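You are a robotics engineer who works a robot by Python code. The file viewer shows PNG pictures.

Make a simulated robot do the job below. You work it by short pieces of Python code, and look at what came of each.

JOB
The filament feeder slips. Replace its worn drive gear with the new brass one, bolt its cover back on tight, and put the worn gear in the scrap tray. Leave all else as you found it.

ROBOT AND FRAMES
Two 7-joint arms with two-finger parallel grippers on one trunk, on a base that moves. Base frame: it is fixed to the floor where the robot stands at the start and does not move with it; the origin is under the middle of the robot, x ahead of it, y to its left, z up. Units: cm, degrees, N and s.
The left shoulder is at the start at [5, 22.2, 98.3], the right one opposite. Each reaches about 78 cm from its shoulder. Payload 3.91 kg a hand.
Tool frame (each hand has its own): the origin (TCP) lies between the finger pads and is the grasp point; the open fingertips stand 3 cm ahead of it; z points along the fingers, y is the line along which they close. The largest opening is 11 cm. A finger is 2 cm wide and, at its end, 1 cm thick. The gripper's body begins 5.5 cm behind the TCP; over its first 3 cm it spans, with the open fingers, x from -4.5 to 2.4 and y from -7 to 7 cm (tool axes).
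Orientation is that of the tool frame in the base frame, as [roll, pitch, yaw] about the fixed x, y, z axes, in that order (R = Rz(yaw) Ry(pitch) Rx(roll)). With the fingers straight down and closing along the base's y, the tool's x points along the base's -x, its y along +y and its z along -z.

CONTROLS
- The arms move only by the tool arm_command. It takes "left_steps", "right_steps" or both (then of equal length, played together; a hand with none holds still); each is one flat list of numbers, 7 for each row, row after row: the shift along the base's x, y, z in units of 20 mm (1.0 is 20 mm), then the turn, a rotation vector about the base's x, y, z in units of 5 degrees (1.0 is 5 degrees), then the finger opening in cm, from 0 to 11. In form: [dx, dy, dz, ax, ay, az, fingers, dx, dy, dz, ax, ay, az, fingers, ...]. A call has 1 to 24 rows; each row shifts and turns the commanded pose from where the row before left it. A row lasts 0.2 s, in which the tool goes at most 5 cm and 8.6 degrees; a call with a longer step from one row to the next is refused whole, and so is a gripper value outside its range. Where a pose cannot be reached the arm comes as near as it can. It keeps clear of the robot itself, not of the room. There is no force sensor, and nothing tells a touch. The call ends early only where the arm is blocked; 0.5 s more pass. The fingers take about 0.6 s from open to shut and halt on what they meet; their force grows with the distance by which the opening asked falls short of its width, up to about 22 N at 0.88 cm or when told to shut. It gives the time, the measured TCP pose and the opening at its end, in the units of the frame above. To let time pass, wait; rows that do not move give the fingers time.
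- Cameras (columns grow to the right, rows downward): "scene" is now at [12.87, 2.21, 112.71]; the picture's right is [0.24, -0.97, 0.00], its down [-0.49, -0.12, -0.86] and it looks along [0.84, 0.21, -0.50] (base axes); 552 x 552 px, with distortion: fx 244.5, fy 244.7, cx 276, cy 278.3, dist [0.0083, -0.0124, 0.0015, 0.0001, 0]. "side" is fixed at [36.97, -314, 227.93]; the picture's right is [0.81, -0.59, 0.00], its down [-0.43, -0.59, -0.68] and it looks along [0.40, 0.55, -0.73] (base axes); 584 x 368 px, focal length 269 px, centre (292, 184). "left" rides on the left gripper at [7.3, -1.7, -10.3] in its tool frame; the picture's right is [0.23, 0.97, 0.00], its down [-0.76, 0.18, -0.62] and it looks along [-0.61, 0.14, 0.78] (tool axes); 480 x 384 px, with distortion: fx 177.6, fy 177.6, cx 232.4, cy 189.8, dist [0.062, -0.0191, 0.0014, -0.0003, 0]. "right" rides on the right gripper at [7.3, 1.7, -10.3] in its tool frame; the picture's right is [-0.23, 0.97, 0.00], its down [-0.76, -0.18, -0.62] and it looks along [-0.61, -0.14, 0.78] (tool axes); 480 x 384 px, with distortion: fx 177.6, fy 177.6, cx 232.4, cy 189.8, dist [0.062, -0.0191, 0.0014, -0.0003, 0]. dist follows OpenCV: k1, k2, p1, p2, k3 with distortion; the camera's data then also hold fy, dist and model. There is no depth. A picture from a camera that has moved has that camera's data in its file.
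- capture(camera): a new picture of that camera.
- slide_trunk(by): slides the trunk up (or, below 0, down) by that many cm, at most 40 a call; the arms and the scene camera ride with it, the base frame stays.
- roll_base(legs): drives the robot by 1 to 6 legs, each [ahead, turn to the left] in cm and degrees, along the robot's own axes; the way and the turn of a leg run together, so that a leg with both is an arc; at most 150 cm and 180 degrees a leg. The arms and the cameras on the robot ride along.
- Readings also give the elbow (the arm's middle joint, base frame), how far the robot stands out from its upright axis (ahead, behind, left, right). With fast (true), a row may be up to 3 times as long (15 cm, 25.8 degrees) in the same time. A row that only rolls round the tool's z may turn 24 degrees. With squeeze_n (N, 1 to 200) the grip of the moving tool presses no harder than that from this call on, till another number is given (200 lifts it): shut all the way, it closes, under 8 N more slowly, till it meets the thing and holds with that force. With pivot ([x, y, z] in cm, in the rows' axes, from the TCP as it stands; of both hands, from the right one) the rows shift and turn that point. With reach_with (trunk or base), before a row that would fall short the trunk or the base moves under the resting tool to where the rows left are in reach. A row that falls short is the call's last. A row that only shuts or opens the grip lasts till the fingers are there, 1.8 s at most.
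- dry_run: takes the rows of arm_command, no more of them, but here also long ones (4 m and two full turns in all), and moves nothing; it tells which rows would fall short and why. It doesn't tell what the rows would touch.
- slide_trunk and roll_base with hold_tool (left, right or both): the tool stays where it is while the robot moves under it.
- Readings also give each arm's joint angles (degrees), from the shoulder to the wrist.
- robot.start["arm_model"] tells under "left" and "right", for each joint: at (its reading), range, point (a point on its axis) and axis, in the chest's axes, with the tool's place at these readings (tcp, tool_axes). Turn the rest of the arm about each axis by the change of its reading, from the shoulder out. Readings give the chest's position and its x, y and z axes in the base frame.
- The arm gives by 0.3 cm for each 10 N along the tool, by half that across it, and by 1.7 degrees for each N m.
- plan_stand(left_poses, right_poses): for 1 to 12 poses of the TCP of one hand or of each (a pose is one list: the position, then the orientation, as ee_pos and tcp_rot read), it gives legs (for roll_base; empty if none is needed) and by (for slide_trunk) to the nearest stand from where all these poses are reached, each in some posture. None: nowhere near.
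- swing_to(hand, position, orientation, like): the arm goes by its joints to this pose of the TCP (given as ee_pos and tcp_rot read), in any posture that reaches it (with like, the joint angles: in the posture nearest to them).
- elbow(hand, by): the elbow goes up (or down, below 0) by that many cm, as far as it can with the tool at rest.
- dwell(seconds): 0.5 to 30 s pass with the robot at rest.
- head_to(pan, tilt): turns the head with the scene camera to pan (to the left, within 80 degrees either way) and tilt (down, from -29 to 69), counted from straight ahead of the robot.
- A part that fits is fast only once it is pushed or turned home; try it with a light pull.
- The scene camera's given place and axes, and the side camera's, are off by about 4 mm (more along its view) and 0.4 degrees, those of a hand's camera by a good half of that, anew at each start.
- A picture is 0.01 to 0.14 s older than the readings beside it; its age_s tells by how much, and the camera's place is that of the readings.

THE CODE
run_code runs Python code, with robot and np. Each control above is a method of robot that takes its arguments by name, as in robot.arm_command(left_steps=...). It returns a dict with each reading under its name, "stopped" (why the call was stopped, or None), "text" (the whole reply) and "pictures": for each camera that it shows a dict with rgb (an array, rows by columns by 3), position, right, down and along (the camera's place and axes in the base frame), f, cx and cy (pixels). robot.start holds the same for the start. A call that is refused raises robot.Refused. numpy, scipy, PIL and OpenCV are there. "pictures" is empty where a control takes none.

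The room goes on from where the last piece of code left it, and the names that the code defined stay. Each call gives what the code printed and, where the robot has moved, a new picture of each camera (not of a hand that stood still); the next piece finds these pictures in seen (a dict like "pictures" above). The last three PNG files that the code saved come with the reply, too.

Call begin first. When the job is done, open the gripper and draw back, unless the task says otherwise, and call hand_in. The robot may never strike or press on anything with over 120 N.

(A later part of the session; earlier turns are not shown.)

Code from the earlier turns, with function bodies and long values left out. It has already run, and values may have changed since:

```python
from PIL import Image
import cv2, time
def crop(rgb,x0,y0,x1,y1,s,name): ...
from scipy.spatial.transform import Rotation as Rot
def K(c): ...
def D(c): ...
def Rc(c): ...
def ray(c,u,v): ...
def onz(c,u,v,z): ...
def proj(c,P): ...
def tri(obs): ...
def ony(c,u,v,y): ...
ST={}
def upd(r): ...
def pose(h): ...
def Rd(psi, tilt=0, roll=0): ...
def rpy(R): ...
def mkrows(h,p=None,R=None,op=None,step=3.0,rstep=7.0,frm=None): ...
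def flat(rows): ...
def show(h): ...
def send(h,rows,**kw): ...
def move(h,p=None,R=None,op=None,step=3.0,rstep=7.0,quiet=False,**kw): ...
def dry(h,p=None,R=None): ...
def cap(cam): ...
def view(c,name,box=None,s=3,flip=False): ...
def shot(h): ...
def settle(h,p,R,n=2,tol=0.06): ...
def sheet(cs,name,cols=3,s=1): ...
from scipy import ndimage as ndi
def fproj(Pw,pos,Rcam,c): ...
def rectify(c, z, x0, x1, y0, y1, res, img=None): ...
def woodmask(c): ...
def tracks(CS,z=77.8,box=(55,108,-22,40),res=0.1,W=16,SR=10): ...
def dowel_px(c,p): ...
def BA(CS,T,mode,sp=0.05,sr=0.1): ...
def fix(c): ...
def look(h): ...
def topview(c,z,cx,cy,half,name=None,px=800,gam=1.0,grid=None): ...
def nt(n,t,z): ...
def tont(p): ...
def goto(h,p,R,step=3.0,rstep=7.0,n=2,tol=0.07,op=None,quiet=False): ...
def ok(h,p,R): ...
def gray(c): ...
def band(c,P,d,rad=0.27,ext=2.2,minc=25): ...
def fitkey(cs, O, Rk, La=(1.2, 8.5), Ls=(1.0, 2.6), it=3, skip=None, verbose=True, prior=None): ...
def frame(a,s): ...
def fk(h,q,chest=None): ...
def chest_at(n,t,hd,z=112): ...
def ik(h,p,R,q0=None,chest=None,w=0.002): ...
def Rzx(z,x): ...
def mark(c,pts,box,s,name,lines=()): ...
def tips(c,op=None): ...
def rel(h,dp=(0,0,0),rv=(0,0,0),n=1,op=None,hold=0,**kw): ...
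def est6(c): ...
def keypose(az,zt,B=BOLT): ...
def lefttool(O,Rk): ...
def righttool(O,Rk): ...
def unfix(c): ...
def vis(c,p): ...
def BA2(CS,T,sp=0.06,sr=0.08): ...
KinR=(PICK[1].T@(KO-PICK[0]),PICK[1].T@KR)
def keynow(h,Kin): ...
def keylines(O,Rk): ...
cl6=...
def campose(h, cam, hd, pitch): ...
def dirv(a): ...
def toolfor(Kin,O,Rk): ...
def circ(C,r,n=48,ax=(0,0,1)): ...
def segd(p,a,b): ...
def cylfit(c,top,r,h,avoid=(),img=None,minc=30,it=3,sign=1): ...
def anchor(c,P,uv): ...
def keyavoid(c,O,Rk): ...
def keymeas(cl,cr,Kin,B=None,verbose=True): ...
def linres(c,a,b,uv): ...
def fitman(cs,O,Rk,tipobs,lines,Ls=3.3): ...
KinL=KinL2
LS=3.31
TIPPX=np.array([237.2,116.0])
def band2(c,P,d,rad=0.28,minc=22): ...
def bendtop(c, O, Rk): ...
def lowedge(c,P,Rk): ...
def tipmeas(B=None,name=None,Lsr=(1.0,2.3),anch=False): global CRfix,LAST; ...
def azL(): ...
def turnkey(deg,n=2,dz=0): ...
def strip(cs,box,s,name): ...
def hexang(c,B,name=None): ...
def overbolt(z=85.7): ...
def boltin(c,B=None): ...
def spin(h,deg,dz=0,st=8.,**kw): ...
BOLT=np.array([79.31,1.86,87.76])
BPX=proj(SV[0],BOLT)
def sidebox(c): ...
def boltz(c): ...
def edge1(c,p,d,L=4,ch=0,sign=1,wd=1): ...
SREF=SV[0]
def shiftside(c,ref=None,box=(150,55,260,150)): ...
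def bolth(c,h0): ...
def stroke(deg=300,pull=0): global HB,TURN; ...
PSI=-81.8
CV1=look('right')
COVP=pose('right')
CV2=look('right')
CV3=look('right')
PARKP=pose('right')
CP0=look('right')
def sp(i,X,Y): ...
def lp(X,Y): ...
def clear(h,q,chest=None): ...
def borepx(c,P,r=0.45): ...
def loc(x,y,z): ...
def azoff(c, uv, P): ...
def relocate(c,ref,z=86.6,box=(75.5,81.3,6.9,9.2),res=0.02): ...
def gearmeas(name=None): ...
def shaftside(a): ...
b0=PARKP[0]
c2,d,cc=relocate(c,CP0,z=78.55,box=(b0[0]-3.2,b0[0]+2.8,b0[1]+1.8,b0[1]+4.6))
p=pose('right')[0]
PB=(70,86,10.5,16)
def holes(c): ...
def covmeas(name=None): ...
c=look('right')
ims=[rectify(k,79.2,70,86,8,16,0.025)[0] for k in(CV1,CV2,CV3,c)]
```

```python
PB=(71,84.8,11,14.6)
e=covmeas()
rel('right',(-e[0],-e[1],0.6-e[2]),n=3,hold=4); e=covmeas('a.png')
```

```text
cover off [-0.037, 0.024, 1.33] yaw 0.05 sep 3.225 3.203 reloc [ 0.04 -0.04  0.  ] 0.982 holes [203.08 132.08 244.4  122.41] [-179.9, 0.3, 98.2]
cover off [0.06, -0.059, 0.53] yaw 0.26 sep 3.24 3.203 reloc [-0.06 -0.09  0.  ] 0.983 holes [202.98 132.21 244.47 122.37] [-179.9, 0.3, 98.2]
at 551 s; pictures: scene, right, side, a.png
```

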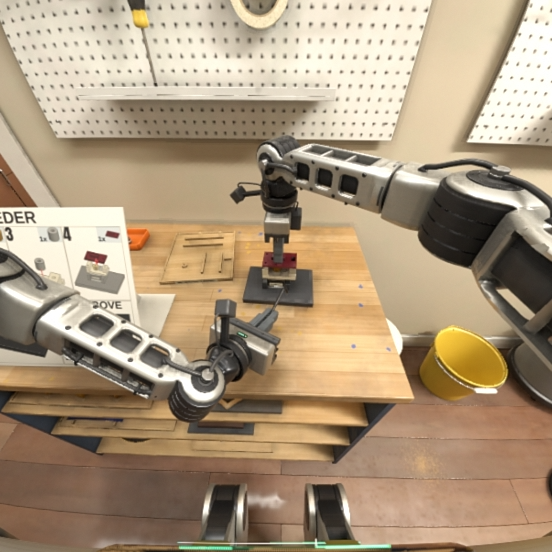

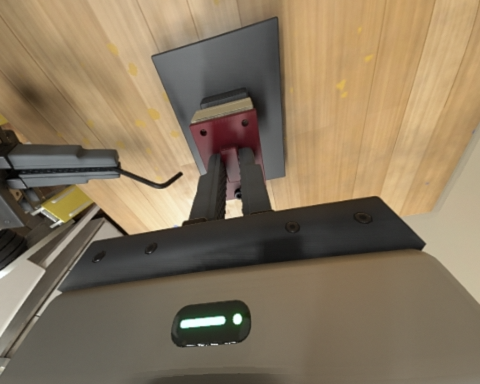

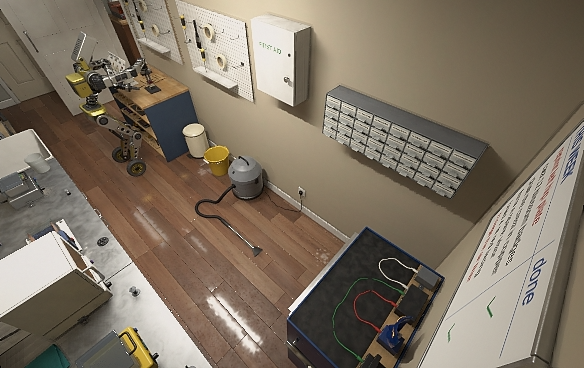

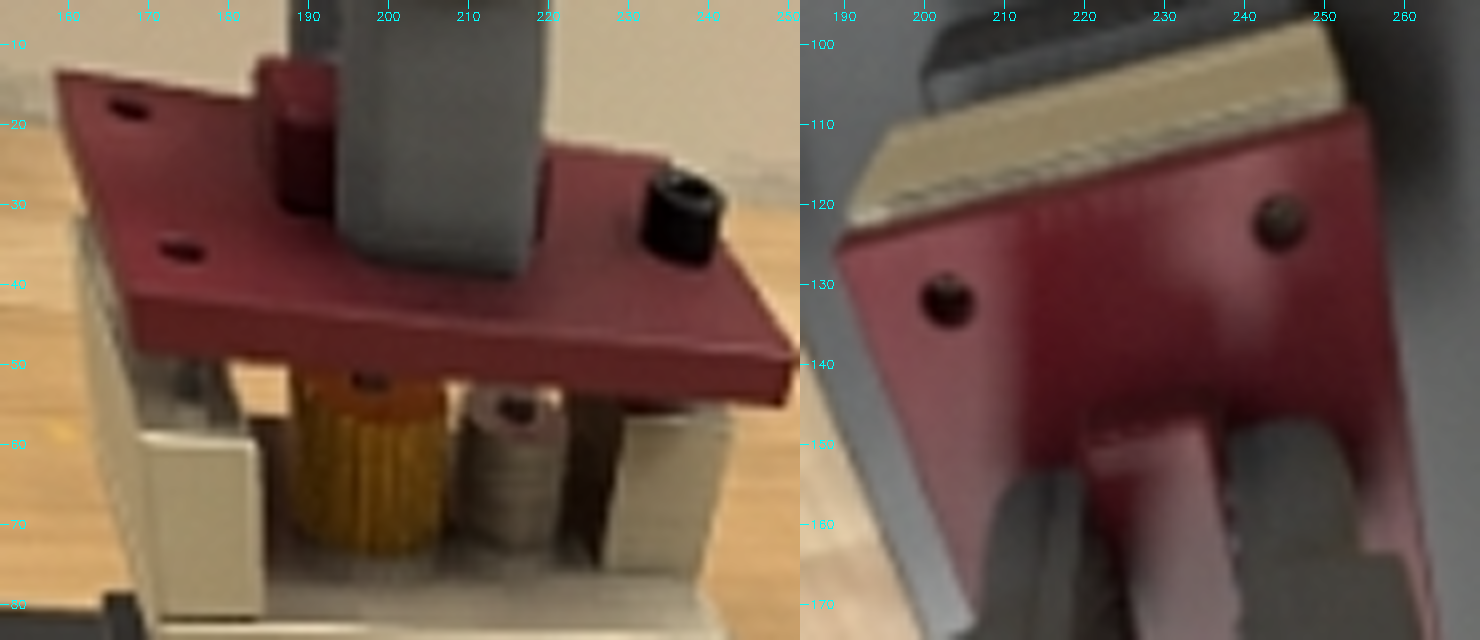

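```python
rel('right',(-0.05,0.04,-0.3),n=2,hold=4); e=covmeas()
rel('right',(-e[0]*.6,-e[1]*.6,-0.25),n=2,hold=4); e=covmeas('a.png'); show('right')
```

```text
cover off [0.012, 0.026, 0.27] yaw 0.26 sep 3.24 3.203 reloc [ 0.07 -0.04  0.  ] 0.991 holes [202.85 132.2  244.32 122.35] [-179.9, 0.2, 98.2]
cover off [0.004, -0.01, 0.22] yaw -0.01 sep 3.24 3.203 reloc [ 0.08 -0.04  0.  ] 0.993 holes [202.95 132.04 244.48 122.47] [-179.9, 0.1, 98.3]
right t 553.8 pos [78.8   5.28 90.53] rpy [-179.9, 0.1, 98.3] open 1.32 J [87.3, 0.8, -90.6, 49.4, -91.6, 87.9, -36.5] elb [63.51, -19.08, 110.7] stopped None
at 554 s; pictures: scene, right, side, a.png
```

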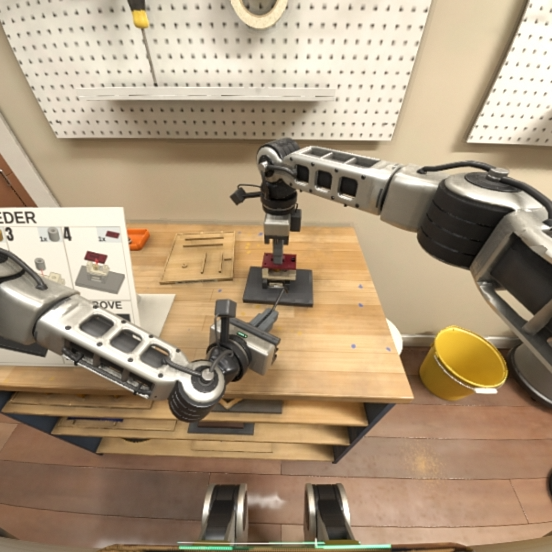

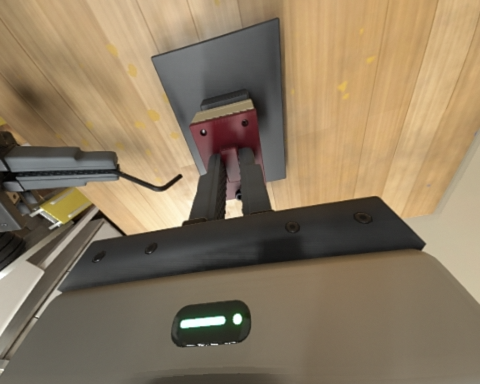

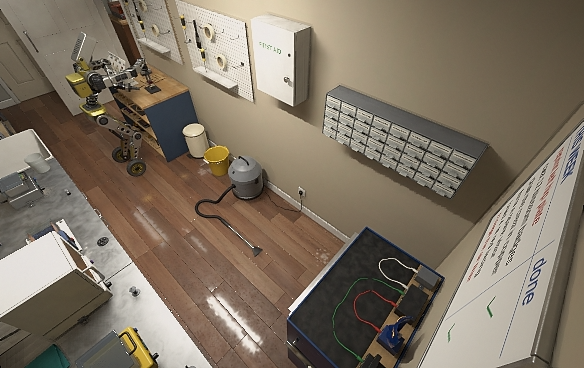

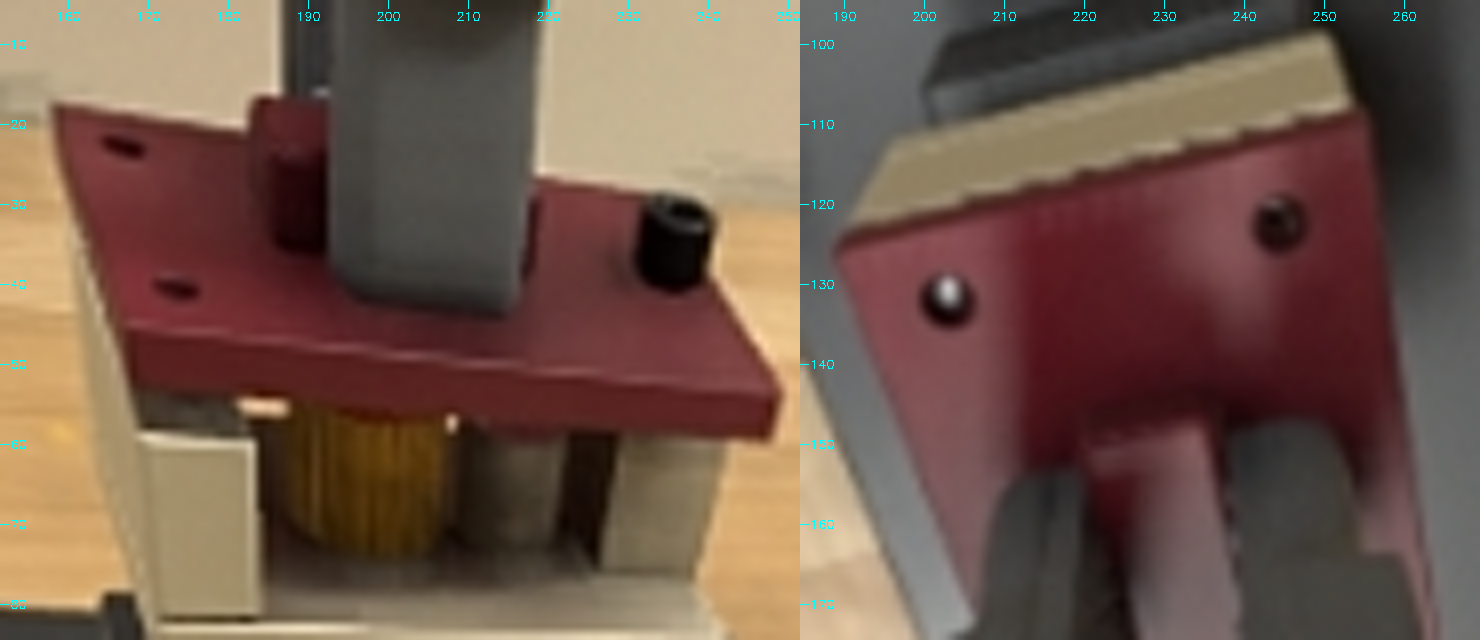

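```python
SV=[]
for dz in(0.25,0.2):
    rel('right',(0,0,-dz),n=2,hold=4); show('right'); SV.append(look('left'))
strip(SV,(152,10,252,85),7,'a.png')
```

```text
right t 555.1 pos [78.95  5.28 90.24] rpy [-179.9, 0.3, 98.1] open 1.32 J [87.0, 0.7, -90.8, 49.4, -91.8, 87.7, -36.4] elb [63.41, -18.87, 110.7] stopped None
right t 556.4 pos [78.95  5.28 90.23] rpy [180.0, 0.3, 98.2] open 1.32 J [87.0, 0.8, -90.8, 49.5, -91.9, 87.6, -36.4] elb [63.41, -18.87, 110.7] stopped None
at 556 s; pictures: scene, right, side, a.png
```

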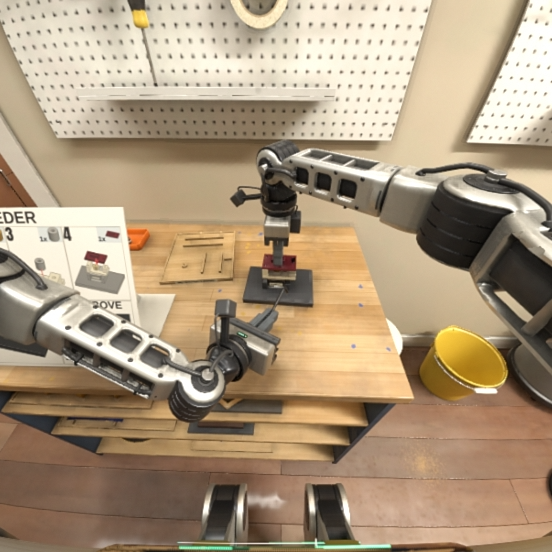

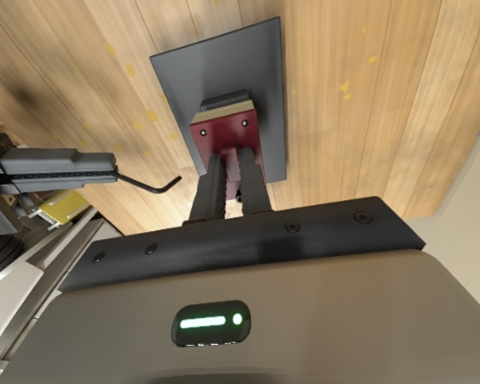

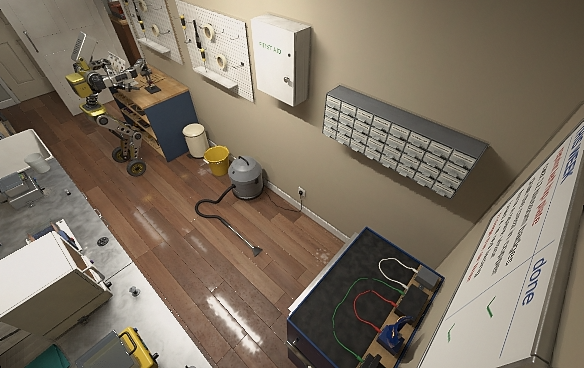

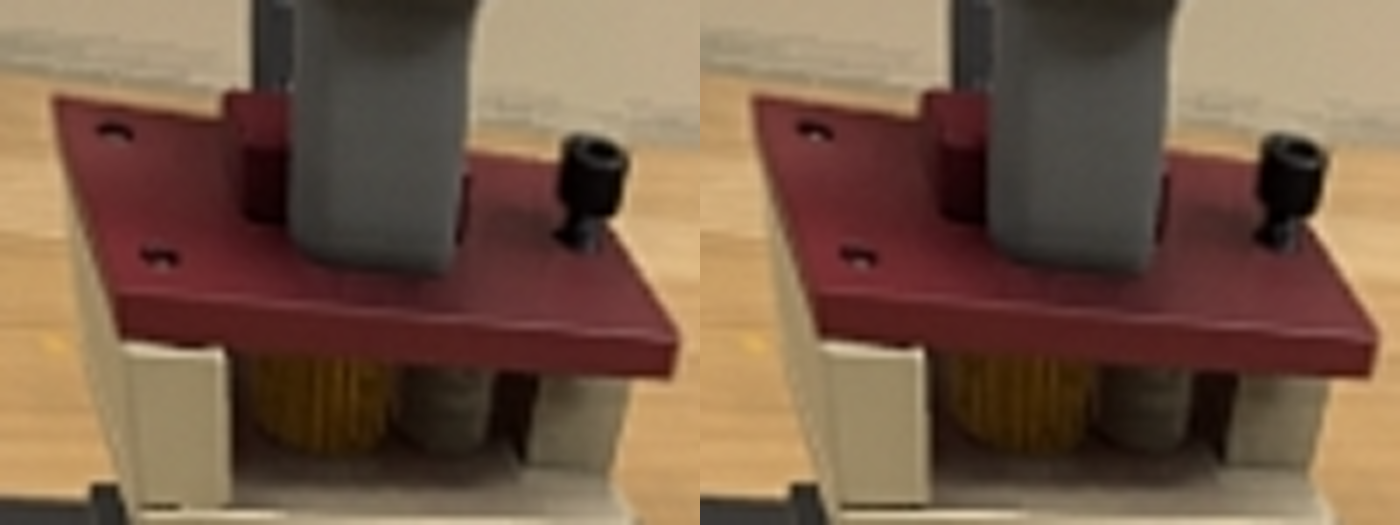

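```python
rel('right',(0,0,-0.1),hold=3); rel('right',op=2.6,hold=2); rel('right',(0,0,3),n=4,hold=1)
goto('right',[BOLT[0],BOLT[1],93],Rd(PSI),n=0,op=1.6)
a=look('left')
def shiftside(c,ref=None,box=(160,76,245,125)):
    ref=SREF if ref is None else ref
    f=lambda k:cv2.cvtColor(k['rgb'],cv2.COLOR_RGB2GRAY).astype(np.float32)[box[1]:box[3],box[0]:box[2]]
    W=np.eye(2,3,dtype=np.float32); _,W=cv2.findTransformECC(f(ref),f(c),W,cv2.MOTION_TRANSLATION,(3,50,1e-5),None,3); return W[:,2]
print(bolth(a,0.47),shiftside(a,SREF,(160,45,250,64)))
strip([SREF,a],(152,15,252,95),7,'a.png')
```

```text
right t 560.4 pos [79.57  1.8  92.88] rpy [-180.0, -0.3, 98.1] open 1.6 J [89.5, 8.4, -89.5, 57.9, -90.6, 89.8, -35.6] elb [64.55, -22.87, 111.99] stopped None
   nt [ 78.33 -14.1   92.88] elbow nt [ 58.69 -35.28 111.99] err [ 0.26 -0.06 -0.12]
(np.float64(0.536), array([0.8, 0.4], dtype=float32)) [ 0.92 -0.37]
at 560 s; pictures: scene, right, side, a.png
```

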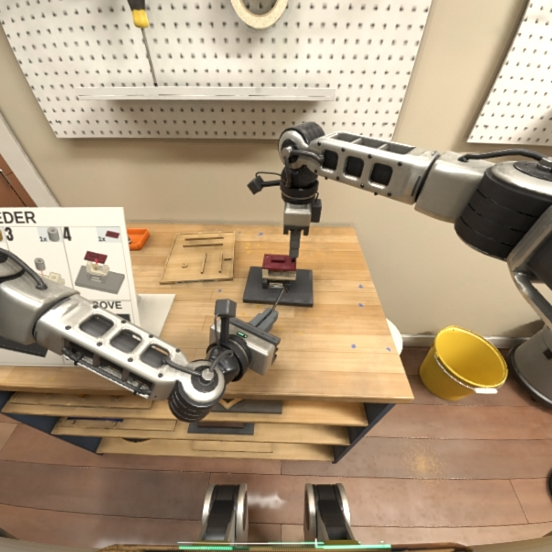

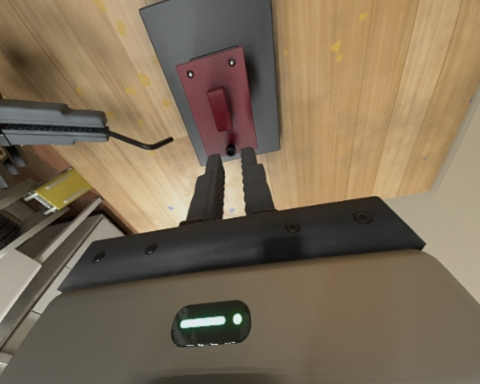

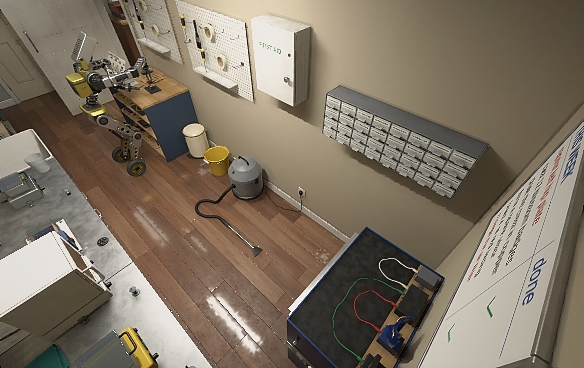

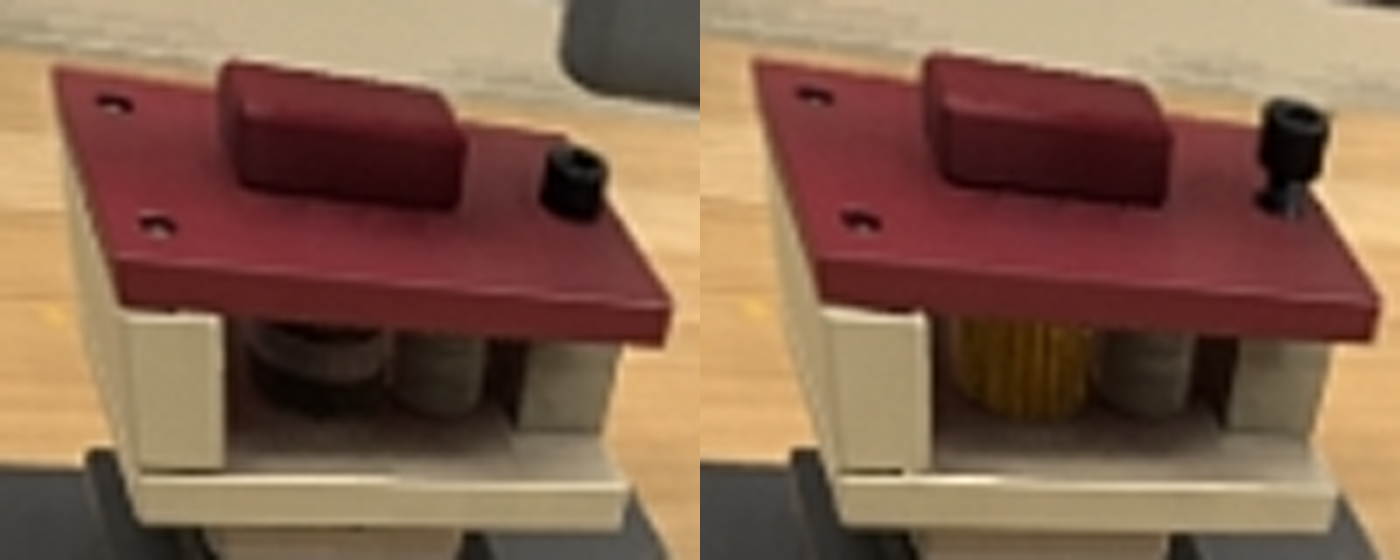

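```python
H0=0.04; HB=0.495; TURN=1800
def strokein(deg=-300,push=0.0,depth=2.53):
    global HB,TURN
    psi0=38
    R=pose('right')[1]; cur=np.degrees(np.arctan2(-R[1,0],-R[0,0])); j7=ST['right_joint angles'][6]
    d=j7+155; d+=((psi0-cur-d)+180)%360-180
    if abs(d)>1: spin('right',d)
    B=BOLT+[0,0,HB]
    goto('right',B+[0,0,3.8],Rd(psi0),n=0,op=1.6,quiet=True); rel('right',hold=1)
    c=look('right'); p,tl,ff=boltin(c,B); off=p-c['tp']
    if np.hypot(*off[:2])>0.4: print('off?',off); off[:2]=0
    rel('right',[off[0],off[1],B[2]+depth-c['tp'][2]],n=3,hold=1)
    rel('right',op=0,hold=1); o1=ST['right_opening']; p1=pose('right')[0]
    if push: rel('right',(0,0,-push),hold=2)
    spin('right',deg,dz=deg/3600); o2=ST['right_opening']; p2=pose('right')[0]; r2=ST['right_tcp_rot']; TURN+=deg
    rel('right',op=1.4,hold=1); rel('right',(0,0,1.8),n=3); c=look('left'); h,sh=bolth(c,HB+H0+deg/7200)
    print('turn',TURN,'off',off[:2],'open',o1,o2,p1,p2,r2,'h',round(h-H0,3),sh); HB=h-H0; return c
SV=[a,strokein(push=0.12)]
if HB<0.46: SV.append(strokein())
strip(SV,(int(BPX[0])-22,10,int(BPX[0])+22,70),10,'b.png')
```

```text
turn 1500 off [0.09 0.16] open 0.8 0.8 [79.49  1.85 90.97] [79.26  1.99 90.82] [179.9, 0.0, -81.6] h 0.388 [0.7 0.4]
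turn 1200 off [ 0.16 -0.11] open 0.0 0.0 [79.5   1.86 91.2 ] [79.28  1.89 91.01] [-179.7, 0.2, -81.9] h 0.335 [0.8 0.5]
at 599 s; pictures: scene, right, side, b.png
```

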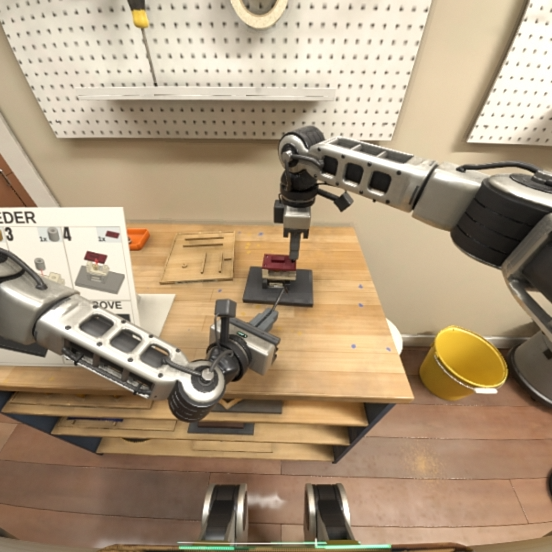

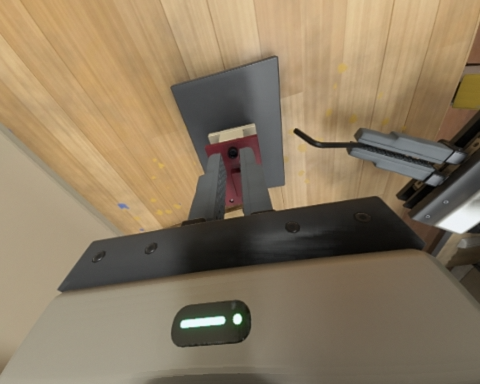

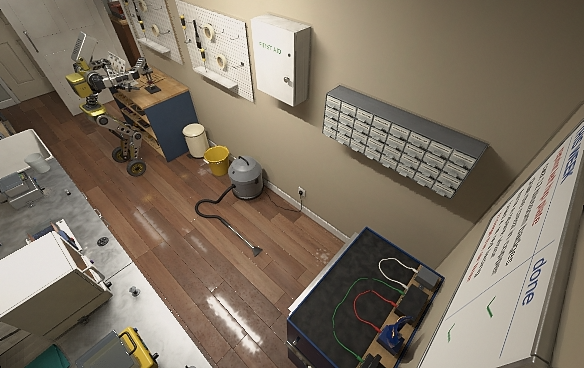

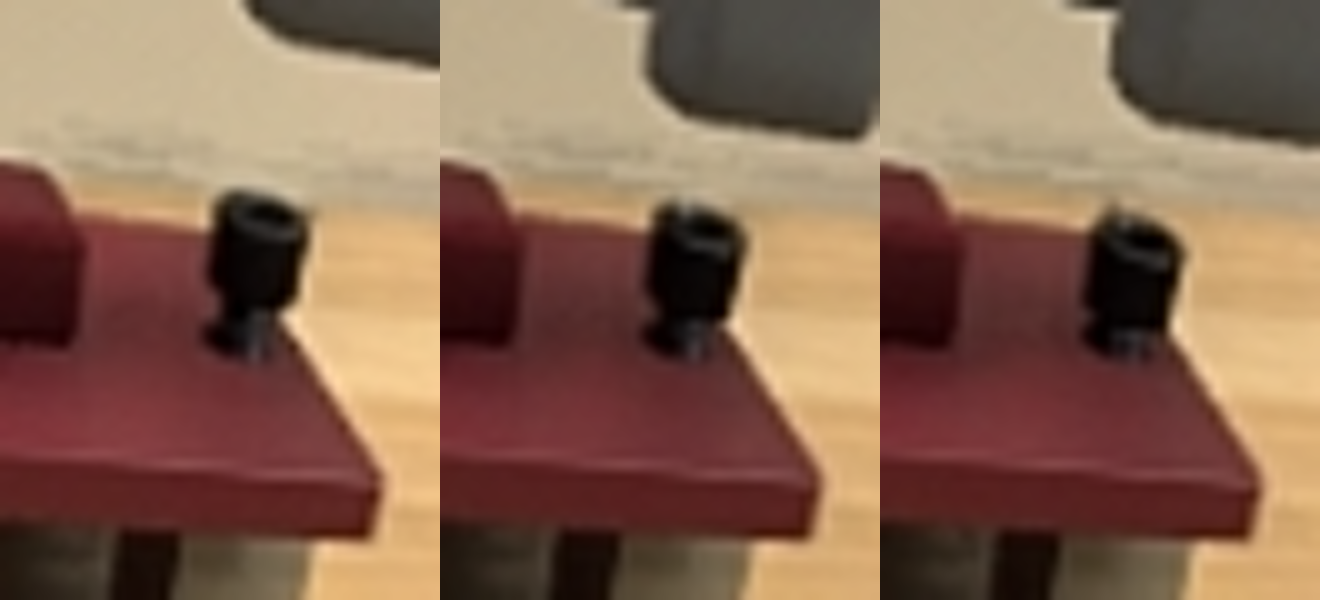

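```python
def strokein(deg=-285,push=0.0,depth=2.55,psi0=8):
    global HB,TURN
    R=pose('right')[1]; cur=np.degrees(np.arctan2(-R[1,0],-R[0,0])); j7=ST['right_joint angles'][6]
    d=j7+117+psi0; d+=((psi0-cur-d)+180)%360-180
    if abs(d)>1: spin('right',d)
    B=BOLT+[0,0,HB]
    goto('right',B+[0,0,3.8],Rd(psi0),n=0,op=1.45,quiet=True); rel('right',hold=2)
    c=look('right'); p,tl,ff=boltin(c,B); off=p-c['tp']
    if np.hypot(*off[:2])>0.4: print('off?',off); off[:2]=0
    rel('right',[off[0],off[1]-0.02,B[2]+depth-c['tp'][2]],n=3,hold=3); zz=pose('right')[0][2]-B[2]-depth
    if zz>0.25: print('high',zz); rel('right',(0,0,1.5),n=3); return look('left')
    rel('right',op=0,hold=1); o1=ST['right_opening']; p1=pose('right')[0]
    if o1<0.7: print('no grip',o1); rel('right',op=1.4,hold=1); rel('right',(0,0,1.5),n=3); return look('left')
    spin('right',deg,dz=deg/3600); o2=ST['right_opening']; p2=pose('right')[0]; r2=ST['right_tcp_rot']; TURN+=deg
    rel('right',op=1.4,hold=1); rel('right',(0,0,1.8),n=3); c=look('left'); h,sh=bolth(c,HB+H0+deg/7200)
    print('turn',TURN,'off',off[:2],'open',o1,o2,p1,p2,r2,'h',round(h-H0,3),sh); HB=h-H0; return c
SV=[]
for i in range(3):
    h=HB; SV.append(strokein())
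    if abs(h-HB-0.079)>0.04: break
strip(SV,(int(BPX[0])-22,10,int(BPX[0])+22,70),10,'b.png')
```

```text
turn 915 off [0.05 0.03] open 0.87 0.79 [79.36  1.78 90.67] [79.34  1.77 90.66] [179.6, -0.6, -97.3] h 0.252 [0.7 0.3]
turn 630 off [0.01 0.18] open 0.91 0.87 [79.4   1.84 90.45] [79.36  1.89 90.57] [179.7, 0.0, -97.3] h 0.189 [0.7 0.3]
turn 345 off [-0.1  -0.09] open 0.89 0.88 [79.37  1.73 90.48] [79.34  1.84 90.41] [-179.9, 0.1, -97.3] h 0.118 [0.7 0.3]
at 662 s; pictures: scene, right, side, b.png
```

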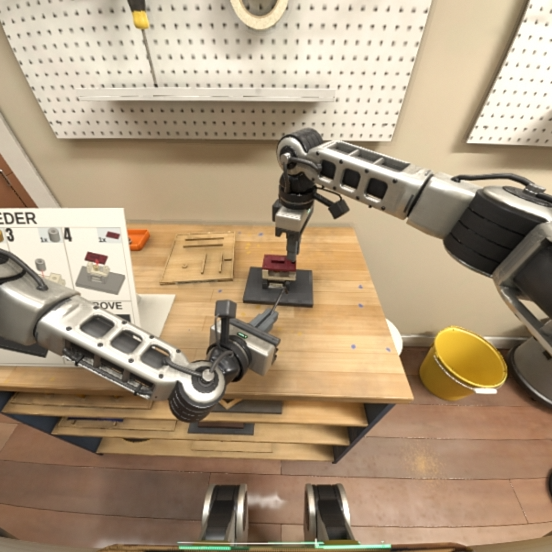

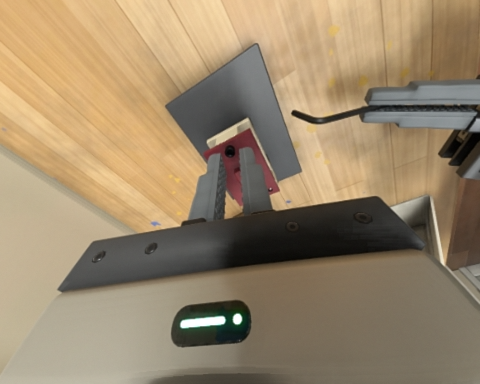

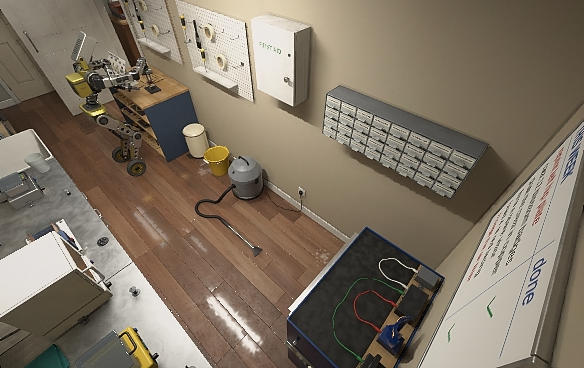

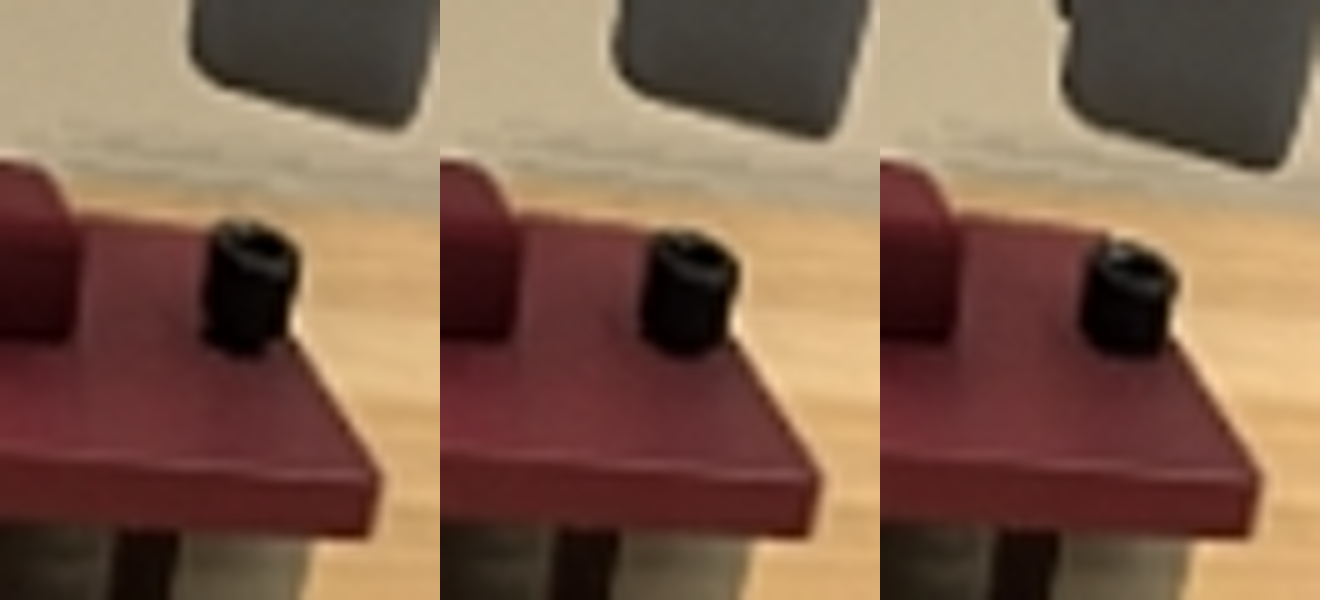

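```python
SV=[strokein()]
spin('right',112)
B3=overbolt(); print(hexang(B3,BOLT,'a.png'))
strip(SV,(int(BPX[0])-22,10,int(BPX[0])+22,70),10,'b.png')
```

```text
turn 60 off [0.13 0.05] open 0.9 0.78 [79.51  1.99 90.49] [79.32  1.78 90.5 ] [-179.8, -0.5, -97.2] h 0.027 [0.7 0.4]
right t 686.8 pos [72.42  1.53 95.09] rpy [179.9, -0.2, 14.8] open 11.02 J [86.2, 14.6, -81.5, 80.7, -95.1, 96.8, 63.8] elb [64.5, -26.0, 110.71] stopped None
   nt [ 71.27 -12.94  95.09] elbow nt [ 58.02 -38.34 110.71] err [ 0.02 -0.17  0.09]
right t 688.2 pos [72.46  1.97 85.53] rpy [179.9, 0.1, 15.0] open 11.02 J [77.6, 13.2, -86.9, 77.1, -101.7, 87.6, 62.0] elb [64.08, -25.55, 106.37] stopped None
   nt [ 71.4  -12.52  85.53] elbow nt [ 57.7  -37.81 106.37] err [ 0.06  0.27 -0.17]
(np.float64(24.04115659356744), np.float64(1.7124509363746663), array([79.32,  1.8 ]))
at 689 s; pictures: scene, right, side, a.png, b.png
```

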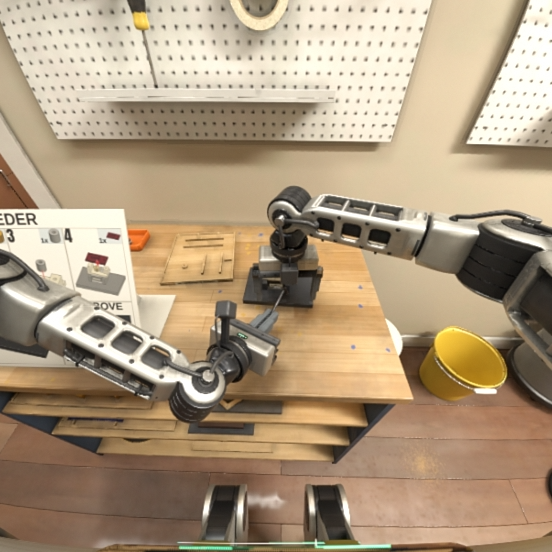

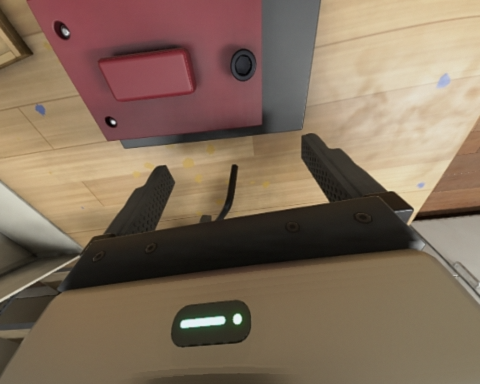

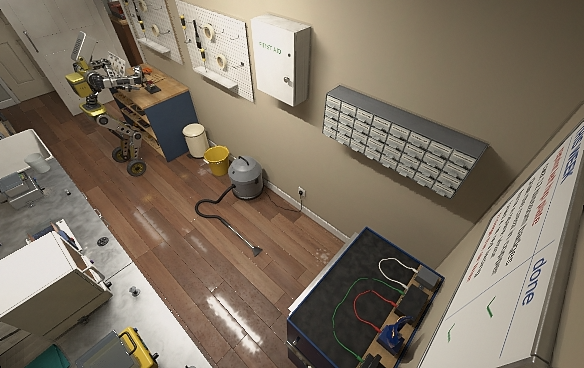

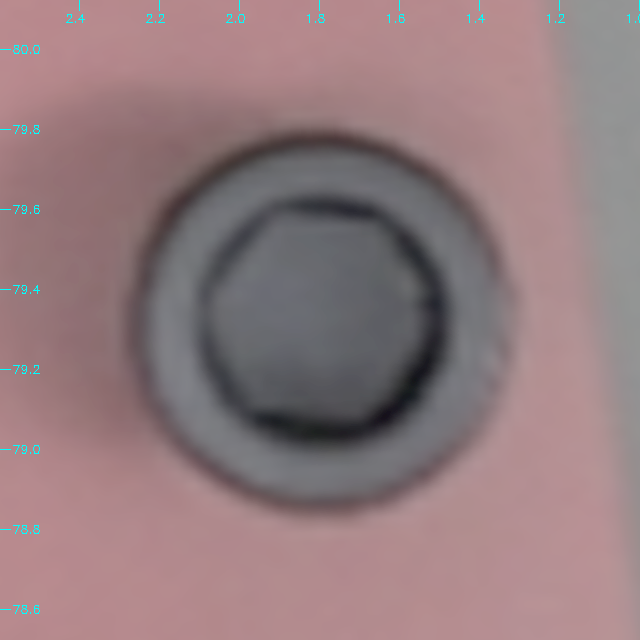

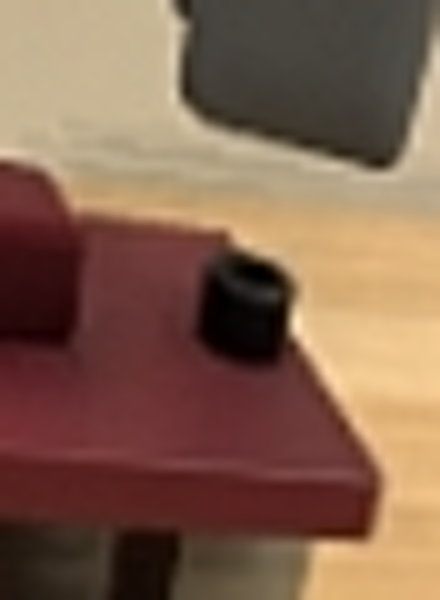

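```python
rel('right',(0,0,9.5),n=6)
goto('right',BOLT+[0,0,6],Rd(-165),n=0,op=1.45)
SV=[strokein(deg=-250,depth=2.5)]
strip([c2,SV[0]],(205,85,265,200),5,'c.png') if False else None
# park the left hand clear before looking again
goto('left',nt(64,-5,93),Rd(168,-55),n=0)
pl,Rl=toolfor(KinL,*keypose(175,95,nt(71,0,0)))
if ok('left',pl,Rl): goto('left',pl,Rl,n=0)
spin('right',77)
B4=overbolt(); print(hexang(B4,BOLT,'a.png'))
strip([cl6,look('left')],(205,85,265,200),6,'b.png')
```

```text
right t 691.3 pos [78.89  1.61 93.83] rpy [-180.0, 0.6, 14.9] open 1.42 J [86.5, 8.5, -82.5, 59.1, -96.1, 94.6, 48.3] elb [64.38, -23.1, 110.96] stopped None
   nt [ 77.63 -14.15  93.83] elbow nt [ 58.48 -35.47 110.96] err [-0.42 -0.25  0.07]
turn -190 off [-0.05  0.05] open 0.89 0.89 [79.28  1.76 90.23] [79.39  2.   90.22] [179.9, -0.2, -62.4] h -0.008 [0.7 0.3]
left t 709.3 pos [63.91  8.22 93.04] rpy [-180.0, -55.2, -12.1] open 0.42 J [97.9, 37.9, -119.1, 136.2, 16.3, -65.4, -80.6] elb [44.74, 37.76, 114.83] stopped None
   nt [64.27 -4.69 93.04] elbow nt [ 51.37  28.08 114.83] err [0.2  0.36 0.04]
left t 710.5 pos [61.18 14.88 99.59] rpy [178.2, -49.0, -3.9] open 0.42 J [117.2, 53.5, -118.4, 143.8, 43.1, -61.7, -91.2] elb [36.73, 42.27, 120.04] stopped None
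   nt [62.92  2.38 99.59] elbow nt [ 44.42  34.1  120.04] err [-0.09 -0.05  0.19]
right t 713.8 pos [72.29  1.46 95.26] rpy [-179.9, 0.0, 14.7] open 11.02 J [86.0, 14.6, -80.0, 80.8, -95.3, 98.1, 63.9] elb [64.51, -26.16, 110.27] stopped None
   nt [ 71.13 -12.98  95.26] elbow nt [ 58.   -38.5  110.27] err [-0.11 -0.24  0.26]
right t 715.3 pos [72.38  1.91 85.53] rpy [-179.7, 0.1, 14.7] open 11.02 J [77.2, 13.7, -85.6, 77.8, -102.2, 88.6, 62.1] elb [64.12, -25.71, 105.62] stopped None
   nt [ 71.31 -12.56  85.53] elbow nt [ 57.71 -37.98 105.62] err [-0.02  0.21 -0.17]
(np.float64(44.50606023035288), np.float64(2.9654330239500895), array([79.32,  1.84]))
at 716 s; pictures: scene, left, side, a.png, b.png
```

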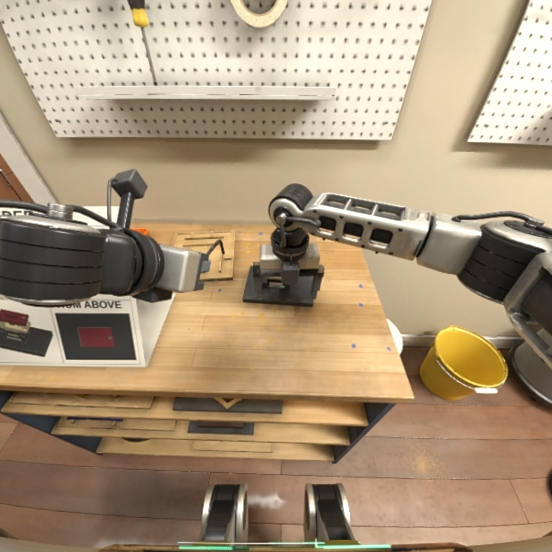

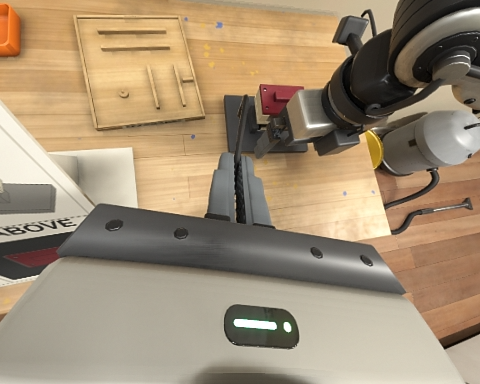

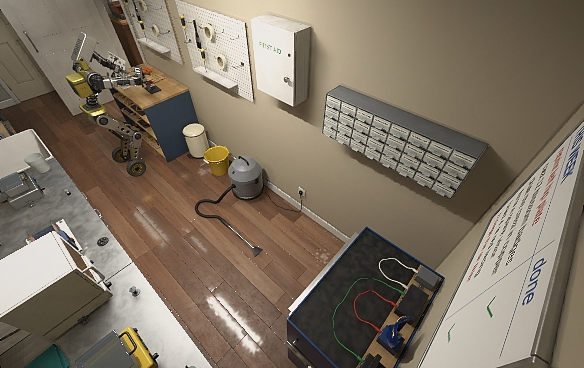

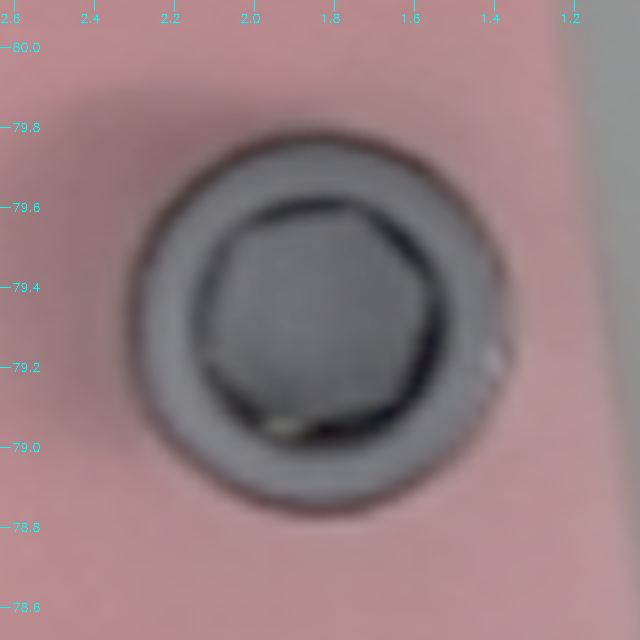

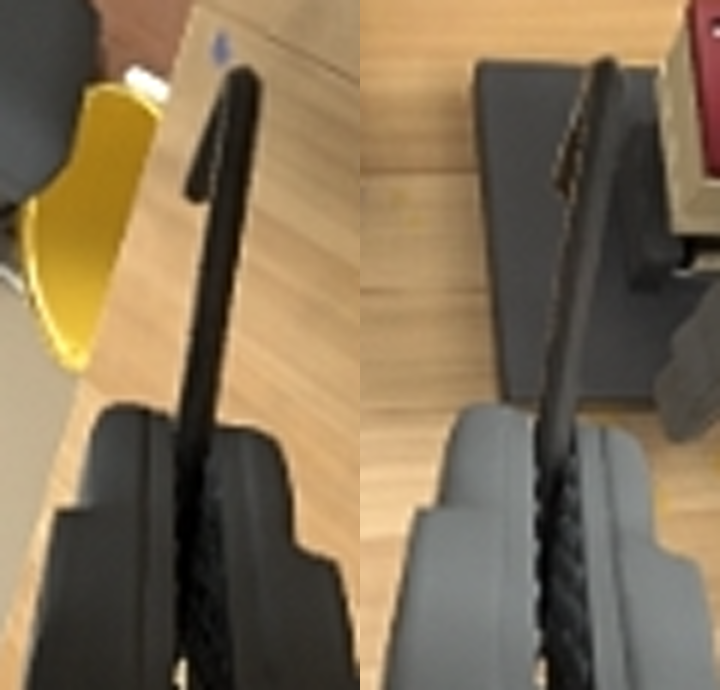

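```python
import inspect
print(pose('left'), pose('right'))
print(KinL, KinR, LS, TIPPX)
```

```text
(array([61.17, 14.71, 99.48]), array([[ 0.65, -0.09,  0.75],
       [-0.04, -1.  , -0.08],
       [ 0.75,  0.02, -0.66]])) (array([72.39,  1.9 , 85.58]), array([[ 0.97,  0.25, -0.  ],
       [ 0.25, -0.97,  0.  ],
       [-0.  , -0.01, -1.  ]]))
(array([ 4.63, -0.01,  7.02]), array([[-0.66, -0.76, -0.01],
       [ 0.  , -0.02,  1.  ],
       [-0.76,  0.66,  0.02]])) (array([3.93, 0.07, 2.04]), array([[-1.  ,  0.03,  0.04],
       [-0.  , -0.86,  0.51],
       [ 0.05,  0.51,  0.86]])) 3.31 [237.2 116. ]
at 716 s; pictures: none, as the robot has not moved
```

```python
p,R=pose('right'); goto('right',[p[0],p[1],96],R,n=0,op=11)
pc,Rc_=campose('right',BOLT-dirv(101)*13.5+[0,0,8],101,22); pc=pc+[0,0,1]
print(pc,tont(pc),rpy(Rc_))
pb=pc-dirv(101)*6+[0,0,6]
print(ok('right',pb,Rc_))
for az in (224.5,200,180,164.5):
    pl,Rl=toolfor(KinL,*keypose(az,BOLT[2]+2,BOLT)); print(az,pl,tont(pl),rpy(Rl),ok('left',pl,Rl))
print(ST['right_joints'] if 'right_joints' in ST else ST.keys())
```

```text
right t 717.0 pos [72.37  1.81 95.99] rpy [-179.7, 0.1, 14.7] open 11.02 J [86.8, 13.9, -79.6, 80.0, -94.6, 98.7, 63.7] elb [64.45, -26.05, 110.75] stopped None
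   nt [ 71.28 -12.65  95.99] elbow nt [ 57.96 -38.38 110.75] err [-0.02 -0.09 -0.01]
[78.93 -4.99 86.18] [ 76.35 -20.62  86.18] [180. -68. 101.]
True
224.5 [73.33 -3.95 94.16] [ 71.07 -18.49  94.16] [178.13 -49.05  45.71] True
200 [71.46 -0.95 94.16] [ 69.84 -15.18  94.16] [178.13 -49.05  21.21] True
180 [70.97  1.91 94.16] [ 69.93 -12.28  94.16] [178.13 -49.05   1.21] True
164.5 [71.29  4.13 94.16] [ 70.68 -10.16  94.16] [178.13 -49.05 -14.29] True
dict_keys(['stopped', 'clock', 'left_ee_pos', 'left_tcp_rot', 'left_opening', 'left_joint angles', 'left_elbow', 'right_ee_pos', 'right_tcp_rot', 'right_opening', 'right_joint angles', 'right_elbow', 'trunk travel left (down, up)', 'robot x, y, heading', 'stands out', 'chest position', 'chest axes', 'head pan, tilt', "right joints allow a turn about the tool's z of", 'taken', "left joints allow a turn about the tool's z of", 'stopped in leg 1', 'stopped in leg 5', 'stopped in leg 3'])
at 717 s; pictures: scene, right, side
```

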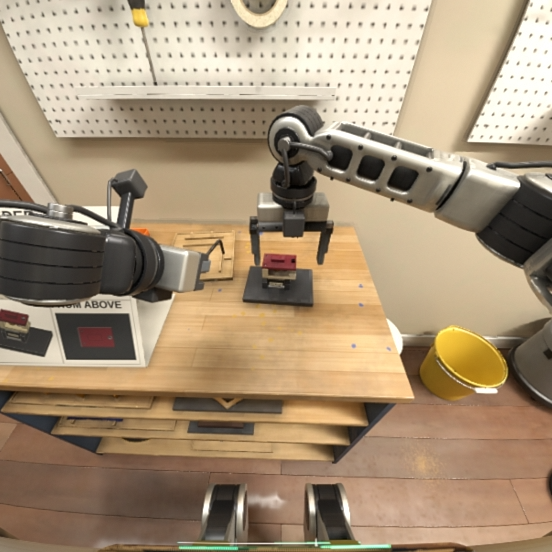

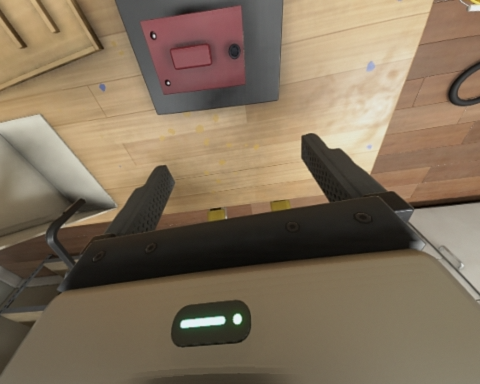

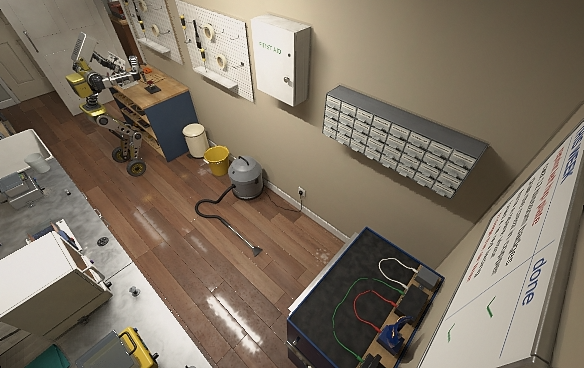

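```python
goto('right',[72.4,-8,99],Rd(-165),n=0,op=11)
Rmid=Rot.from_matrix(Rd(-165)); 
print(ok('right',pb+[0,0,4],Rc_))
goto('right',pb+[0,0,4],Rc_,n=0,op=11)
goto('right',pb,Rc_,n=0,op=11)
```

```text
right t 718.2 pos [72.4  -8.06 99.01] rpy [179.8, 0.1, 15.3] open 11.02 J [89.4, 31.7, -79.0, 95.1, -89.6, 100.9, 61.2] elb [63.94, -34.97, 112.34] stopped None
   nt [ 69.34 -22.33  99.01] elbow nt [ 55.68 -47.02 112.34] err [ 0.   -0.06  0.01]
True
right t 721.9 pos [ 80.05 -10.9   96.06] rpy [178.8, -68.2, 102.2] open 11.02 J [55.5, 43.9, -49.4, 73.4, -52.7, 73.0, -76.1] elb [58.36, -42.04, 100.89] stopped None
   nt [ 76.27 -26.64  96.06] elbow nt [ 48.81 -52.83 100.89] err [-0.03 -0.02 -0.12]
right t 722.6 pos [ 80.11 -10.69  92.27] rpy [-179.8, -68.3, 100.9] open 11.02 J [52.5, 42.0, -49.9, 69.7, -53.1, 72.7, -80.7] elb [57.71, -41.32, 99.29] stopped None
   nt [ 76.37 -26.45  92.27] elbow nt [ 48.31 -52.    99.29] err [0.03 0.19 0.09]
at 723 s; pictures: scene, right, side
```

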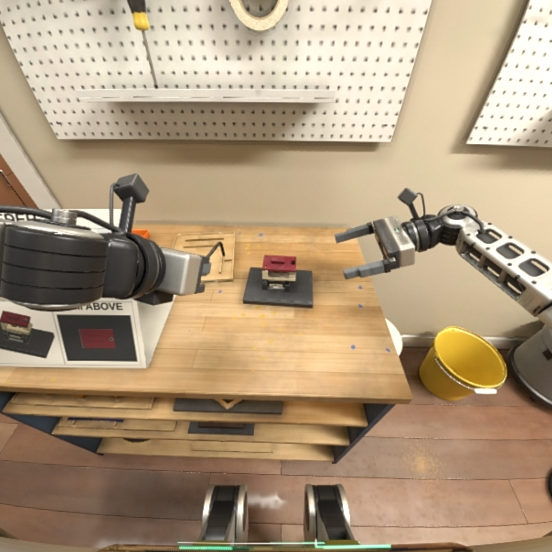

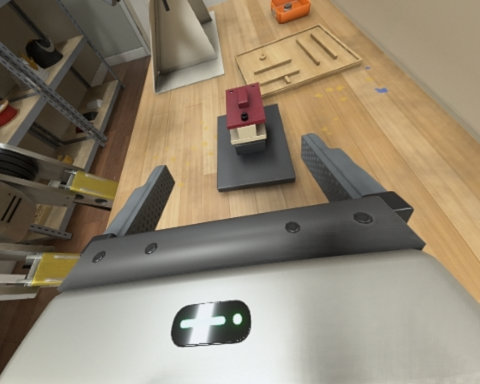

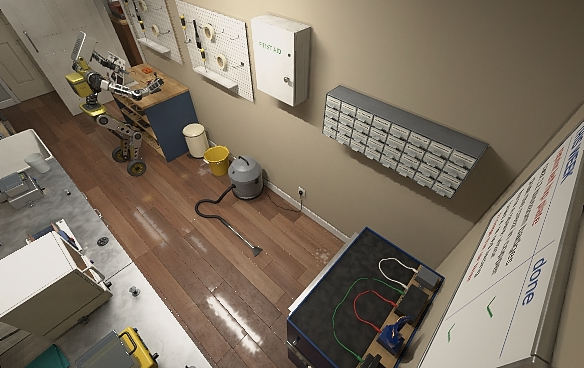

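```python
pl,Rl=toolfor(KinL,*keypose(190,BOLT[2]+6,BOLT)); print(ok('left',pl,Rl)); goto('left',pl,Rl,n=0)
goto('right',pc,Rc_,n=0,step=2,op=11)
pl,Rl=toolfor(KinL,*keypose(193,BOLT[2]+1.2,BOLT)); goto('left',pl,Rl,n=1,step=1.5)
upd(robot.dwell(seconds=0.5))
cl=look('left'); cr=look('right')
O,Rk=keynow('left',KinL); tip=O+LS*Rk[:,1]
u,v=proj(cr,BOLT)
mark(cr,[BOLT,tip,O],(u-90,v-85,u+30,v+20),7,'a.png',lines=[(O,tip),(O,O+6*Rk[:,0])])
mark(cl,[BOLT,tip,O],(190,60,290,190),7,'b.png',lines=[(O,tip),(O,O+6*Rk[:,0])])
print(u,v,proj(cl,tip),proj(cl,O),proj(cr,tip),proj(cr,O))
```

```text
True
left t 724.3 pos [70.99  0.56 98.26] rpy [177.9, -48.9, 11.4] open 0.42 J [105.6, 9.5, -107.6, 110.8, 49.7, -79.5, -71.9] elb [52.46, 25.39, 119.84] stopped None
   nt [ 69.68 -13.6   98.26] elbow nt [ 56.47  14.42 119.84] err [-0.1  0.1  0.1]
right t 725.6 pos [79.17 -5.16 86.07] rpy [-178.8, -67.9, 99.7] open 11.02 J [49.2, 33.4, -52.8, 64.9, -56.9, 66.3, -84.5] elb [57.96, -37.57, 96.68] stopped None
   nt [ 76.55 -20.84  86.07] elbow nt [ 49.31 -48.37  96.68] err [ 0.24 -0.17 -0.11]
left t 727.4 pos [71.25 -0.05 93.3 ] rpy [178.3, -49.2, 14.3] open 0.42 J [100.9, 5.0, -112.3, 107.4, 45.2, -80.8, -65.4] elb [53.61, 23.29, 117.06] stopped None
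   nt [ 69.81 -14.25  93.3 ] elbow nt [ 57.18  12.13 117.06] err [ 0.07 -0.08 -0.06]
238.17590727912344 95.84759614606769 [237.08 116.29] [245.36  94.42] [236.19  81.47] [224.78  23.5 ]
at 728 s; pictures: scene, right, left, side, a.png, b.png
```

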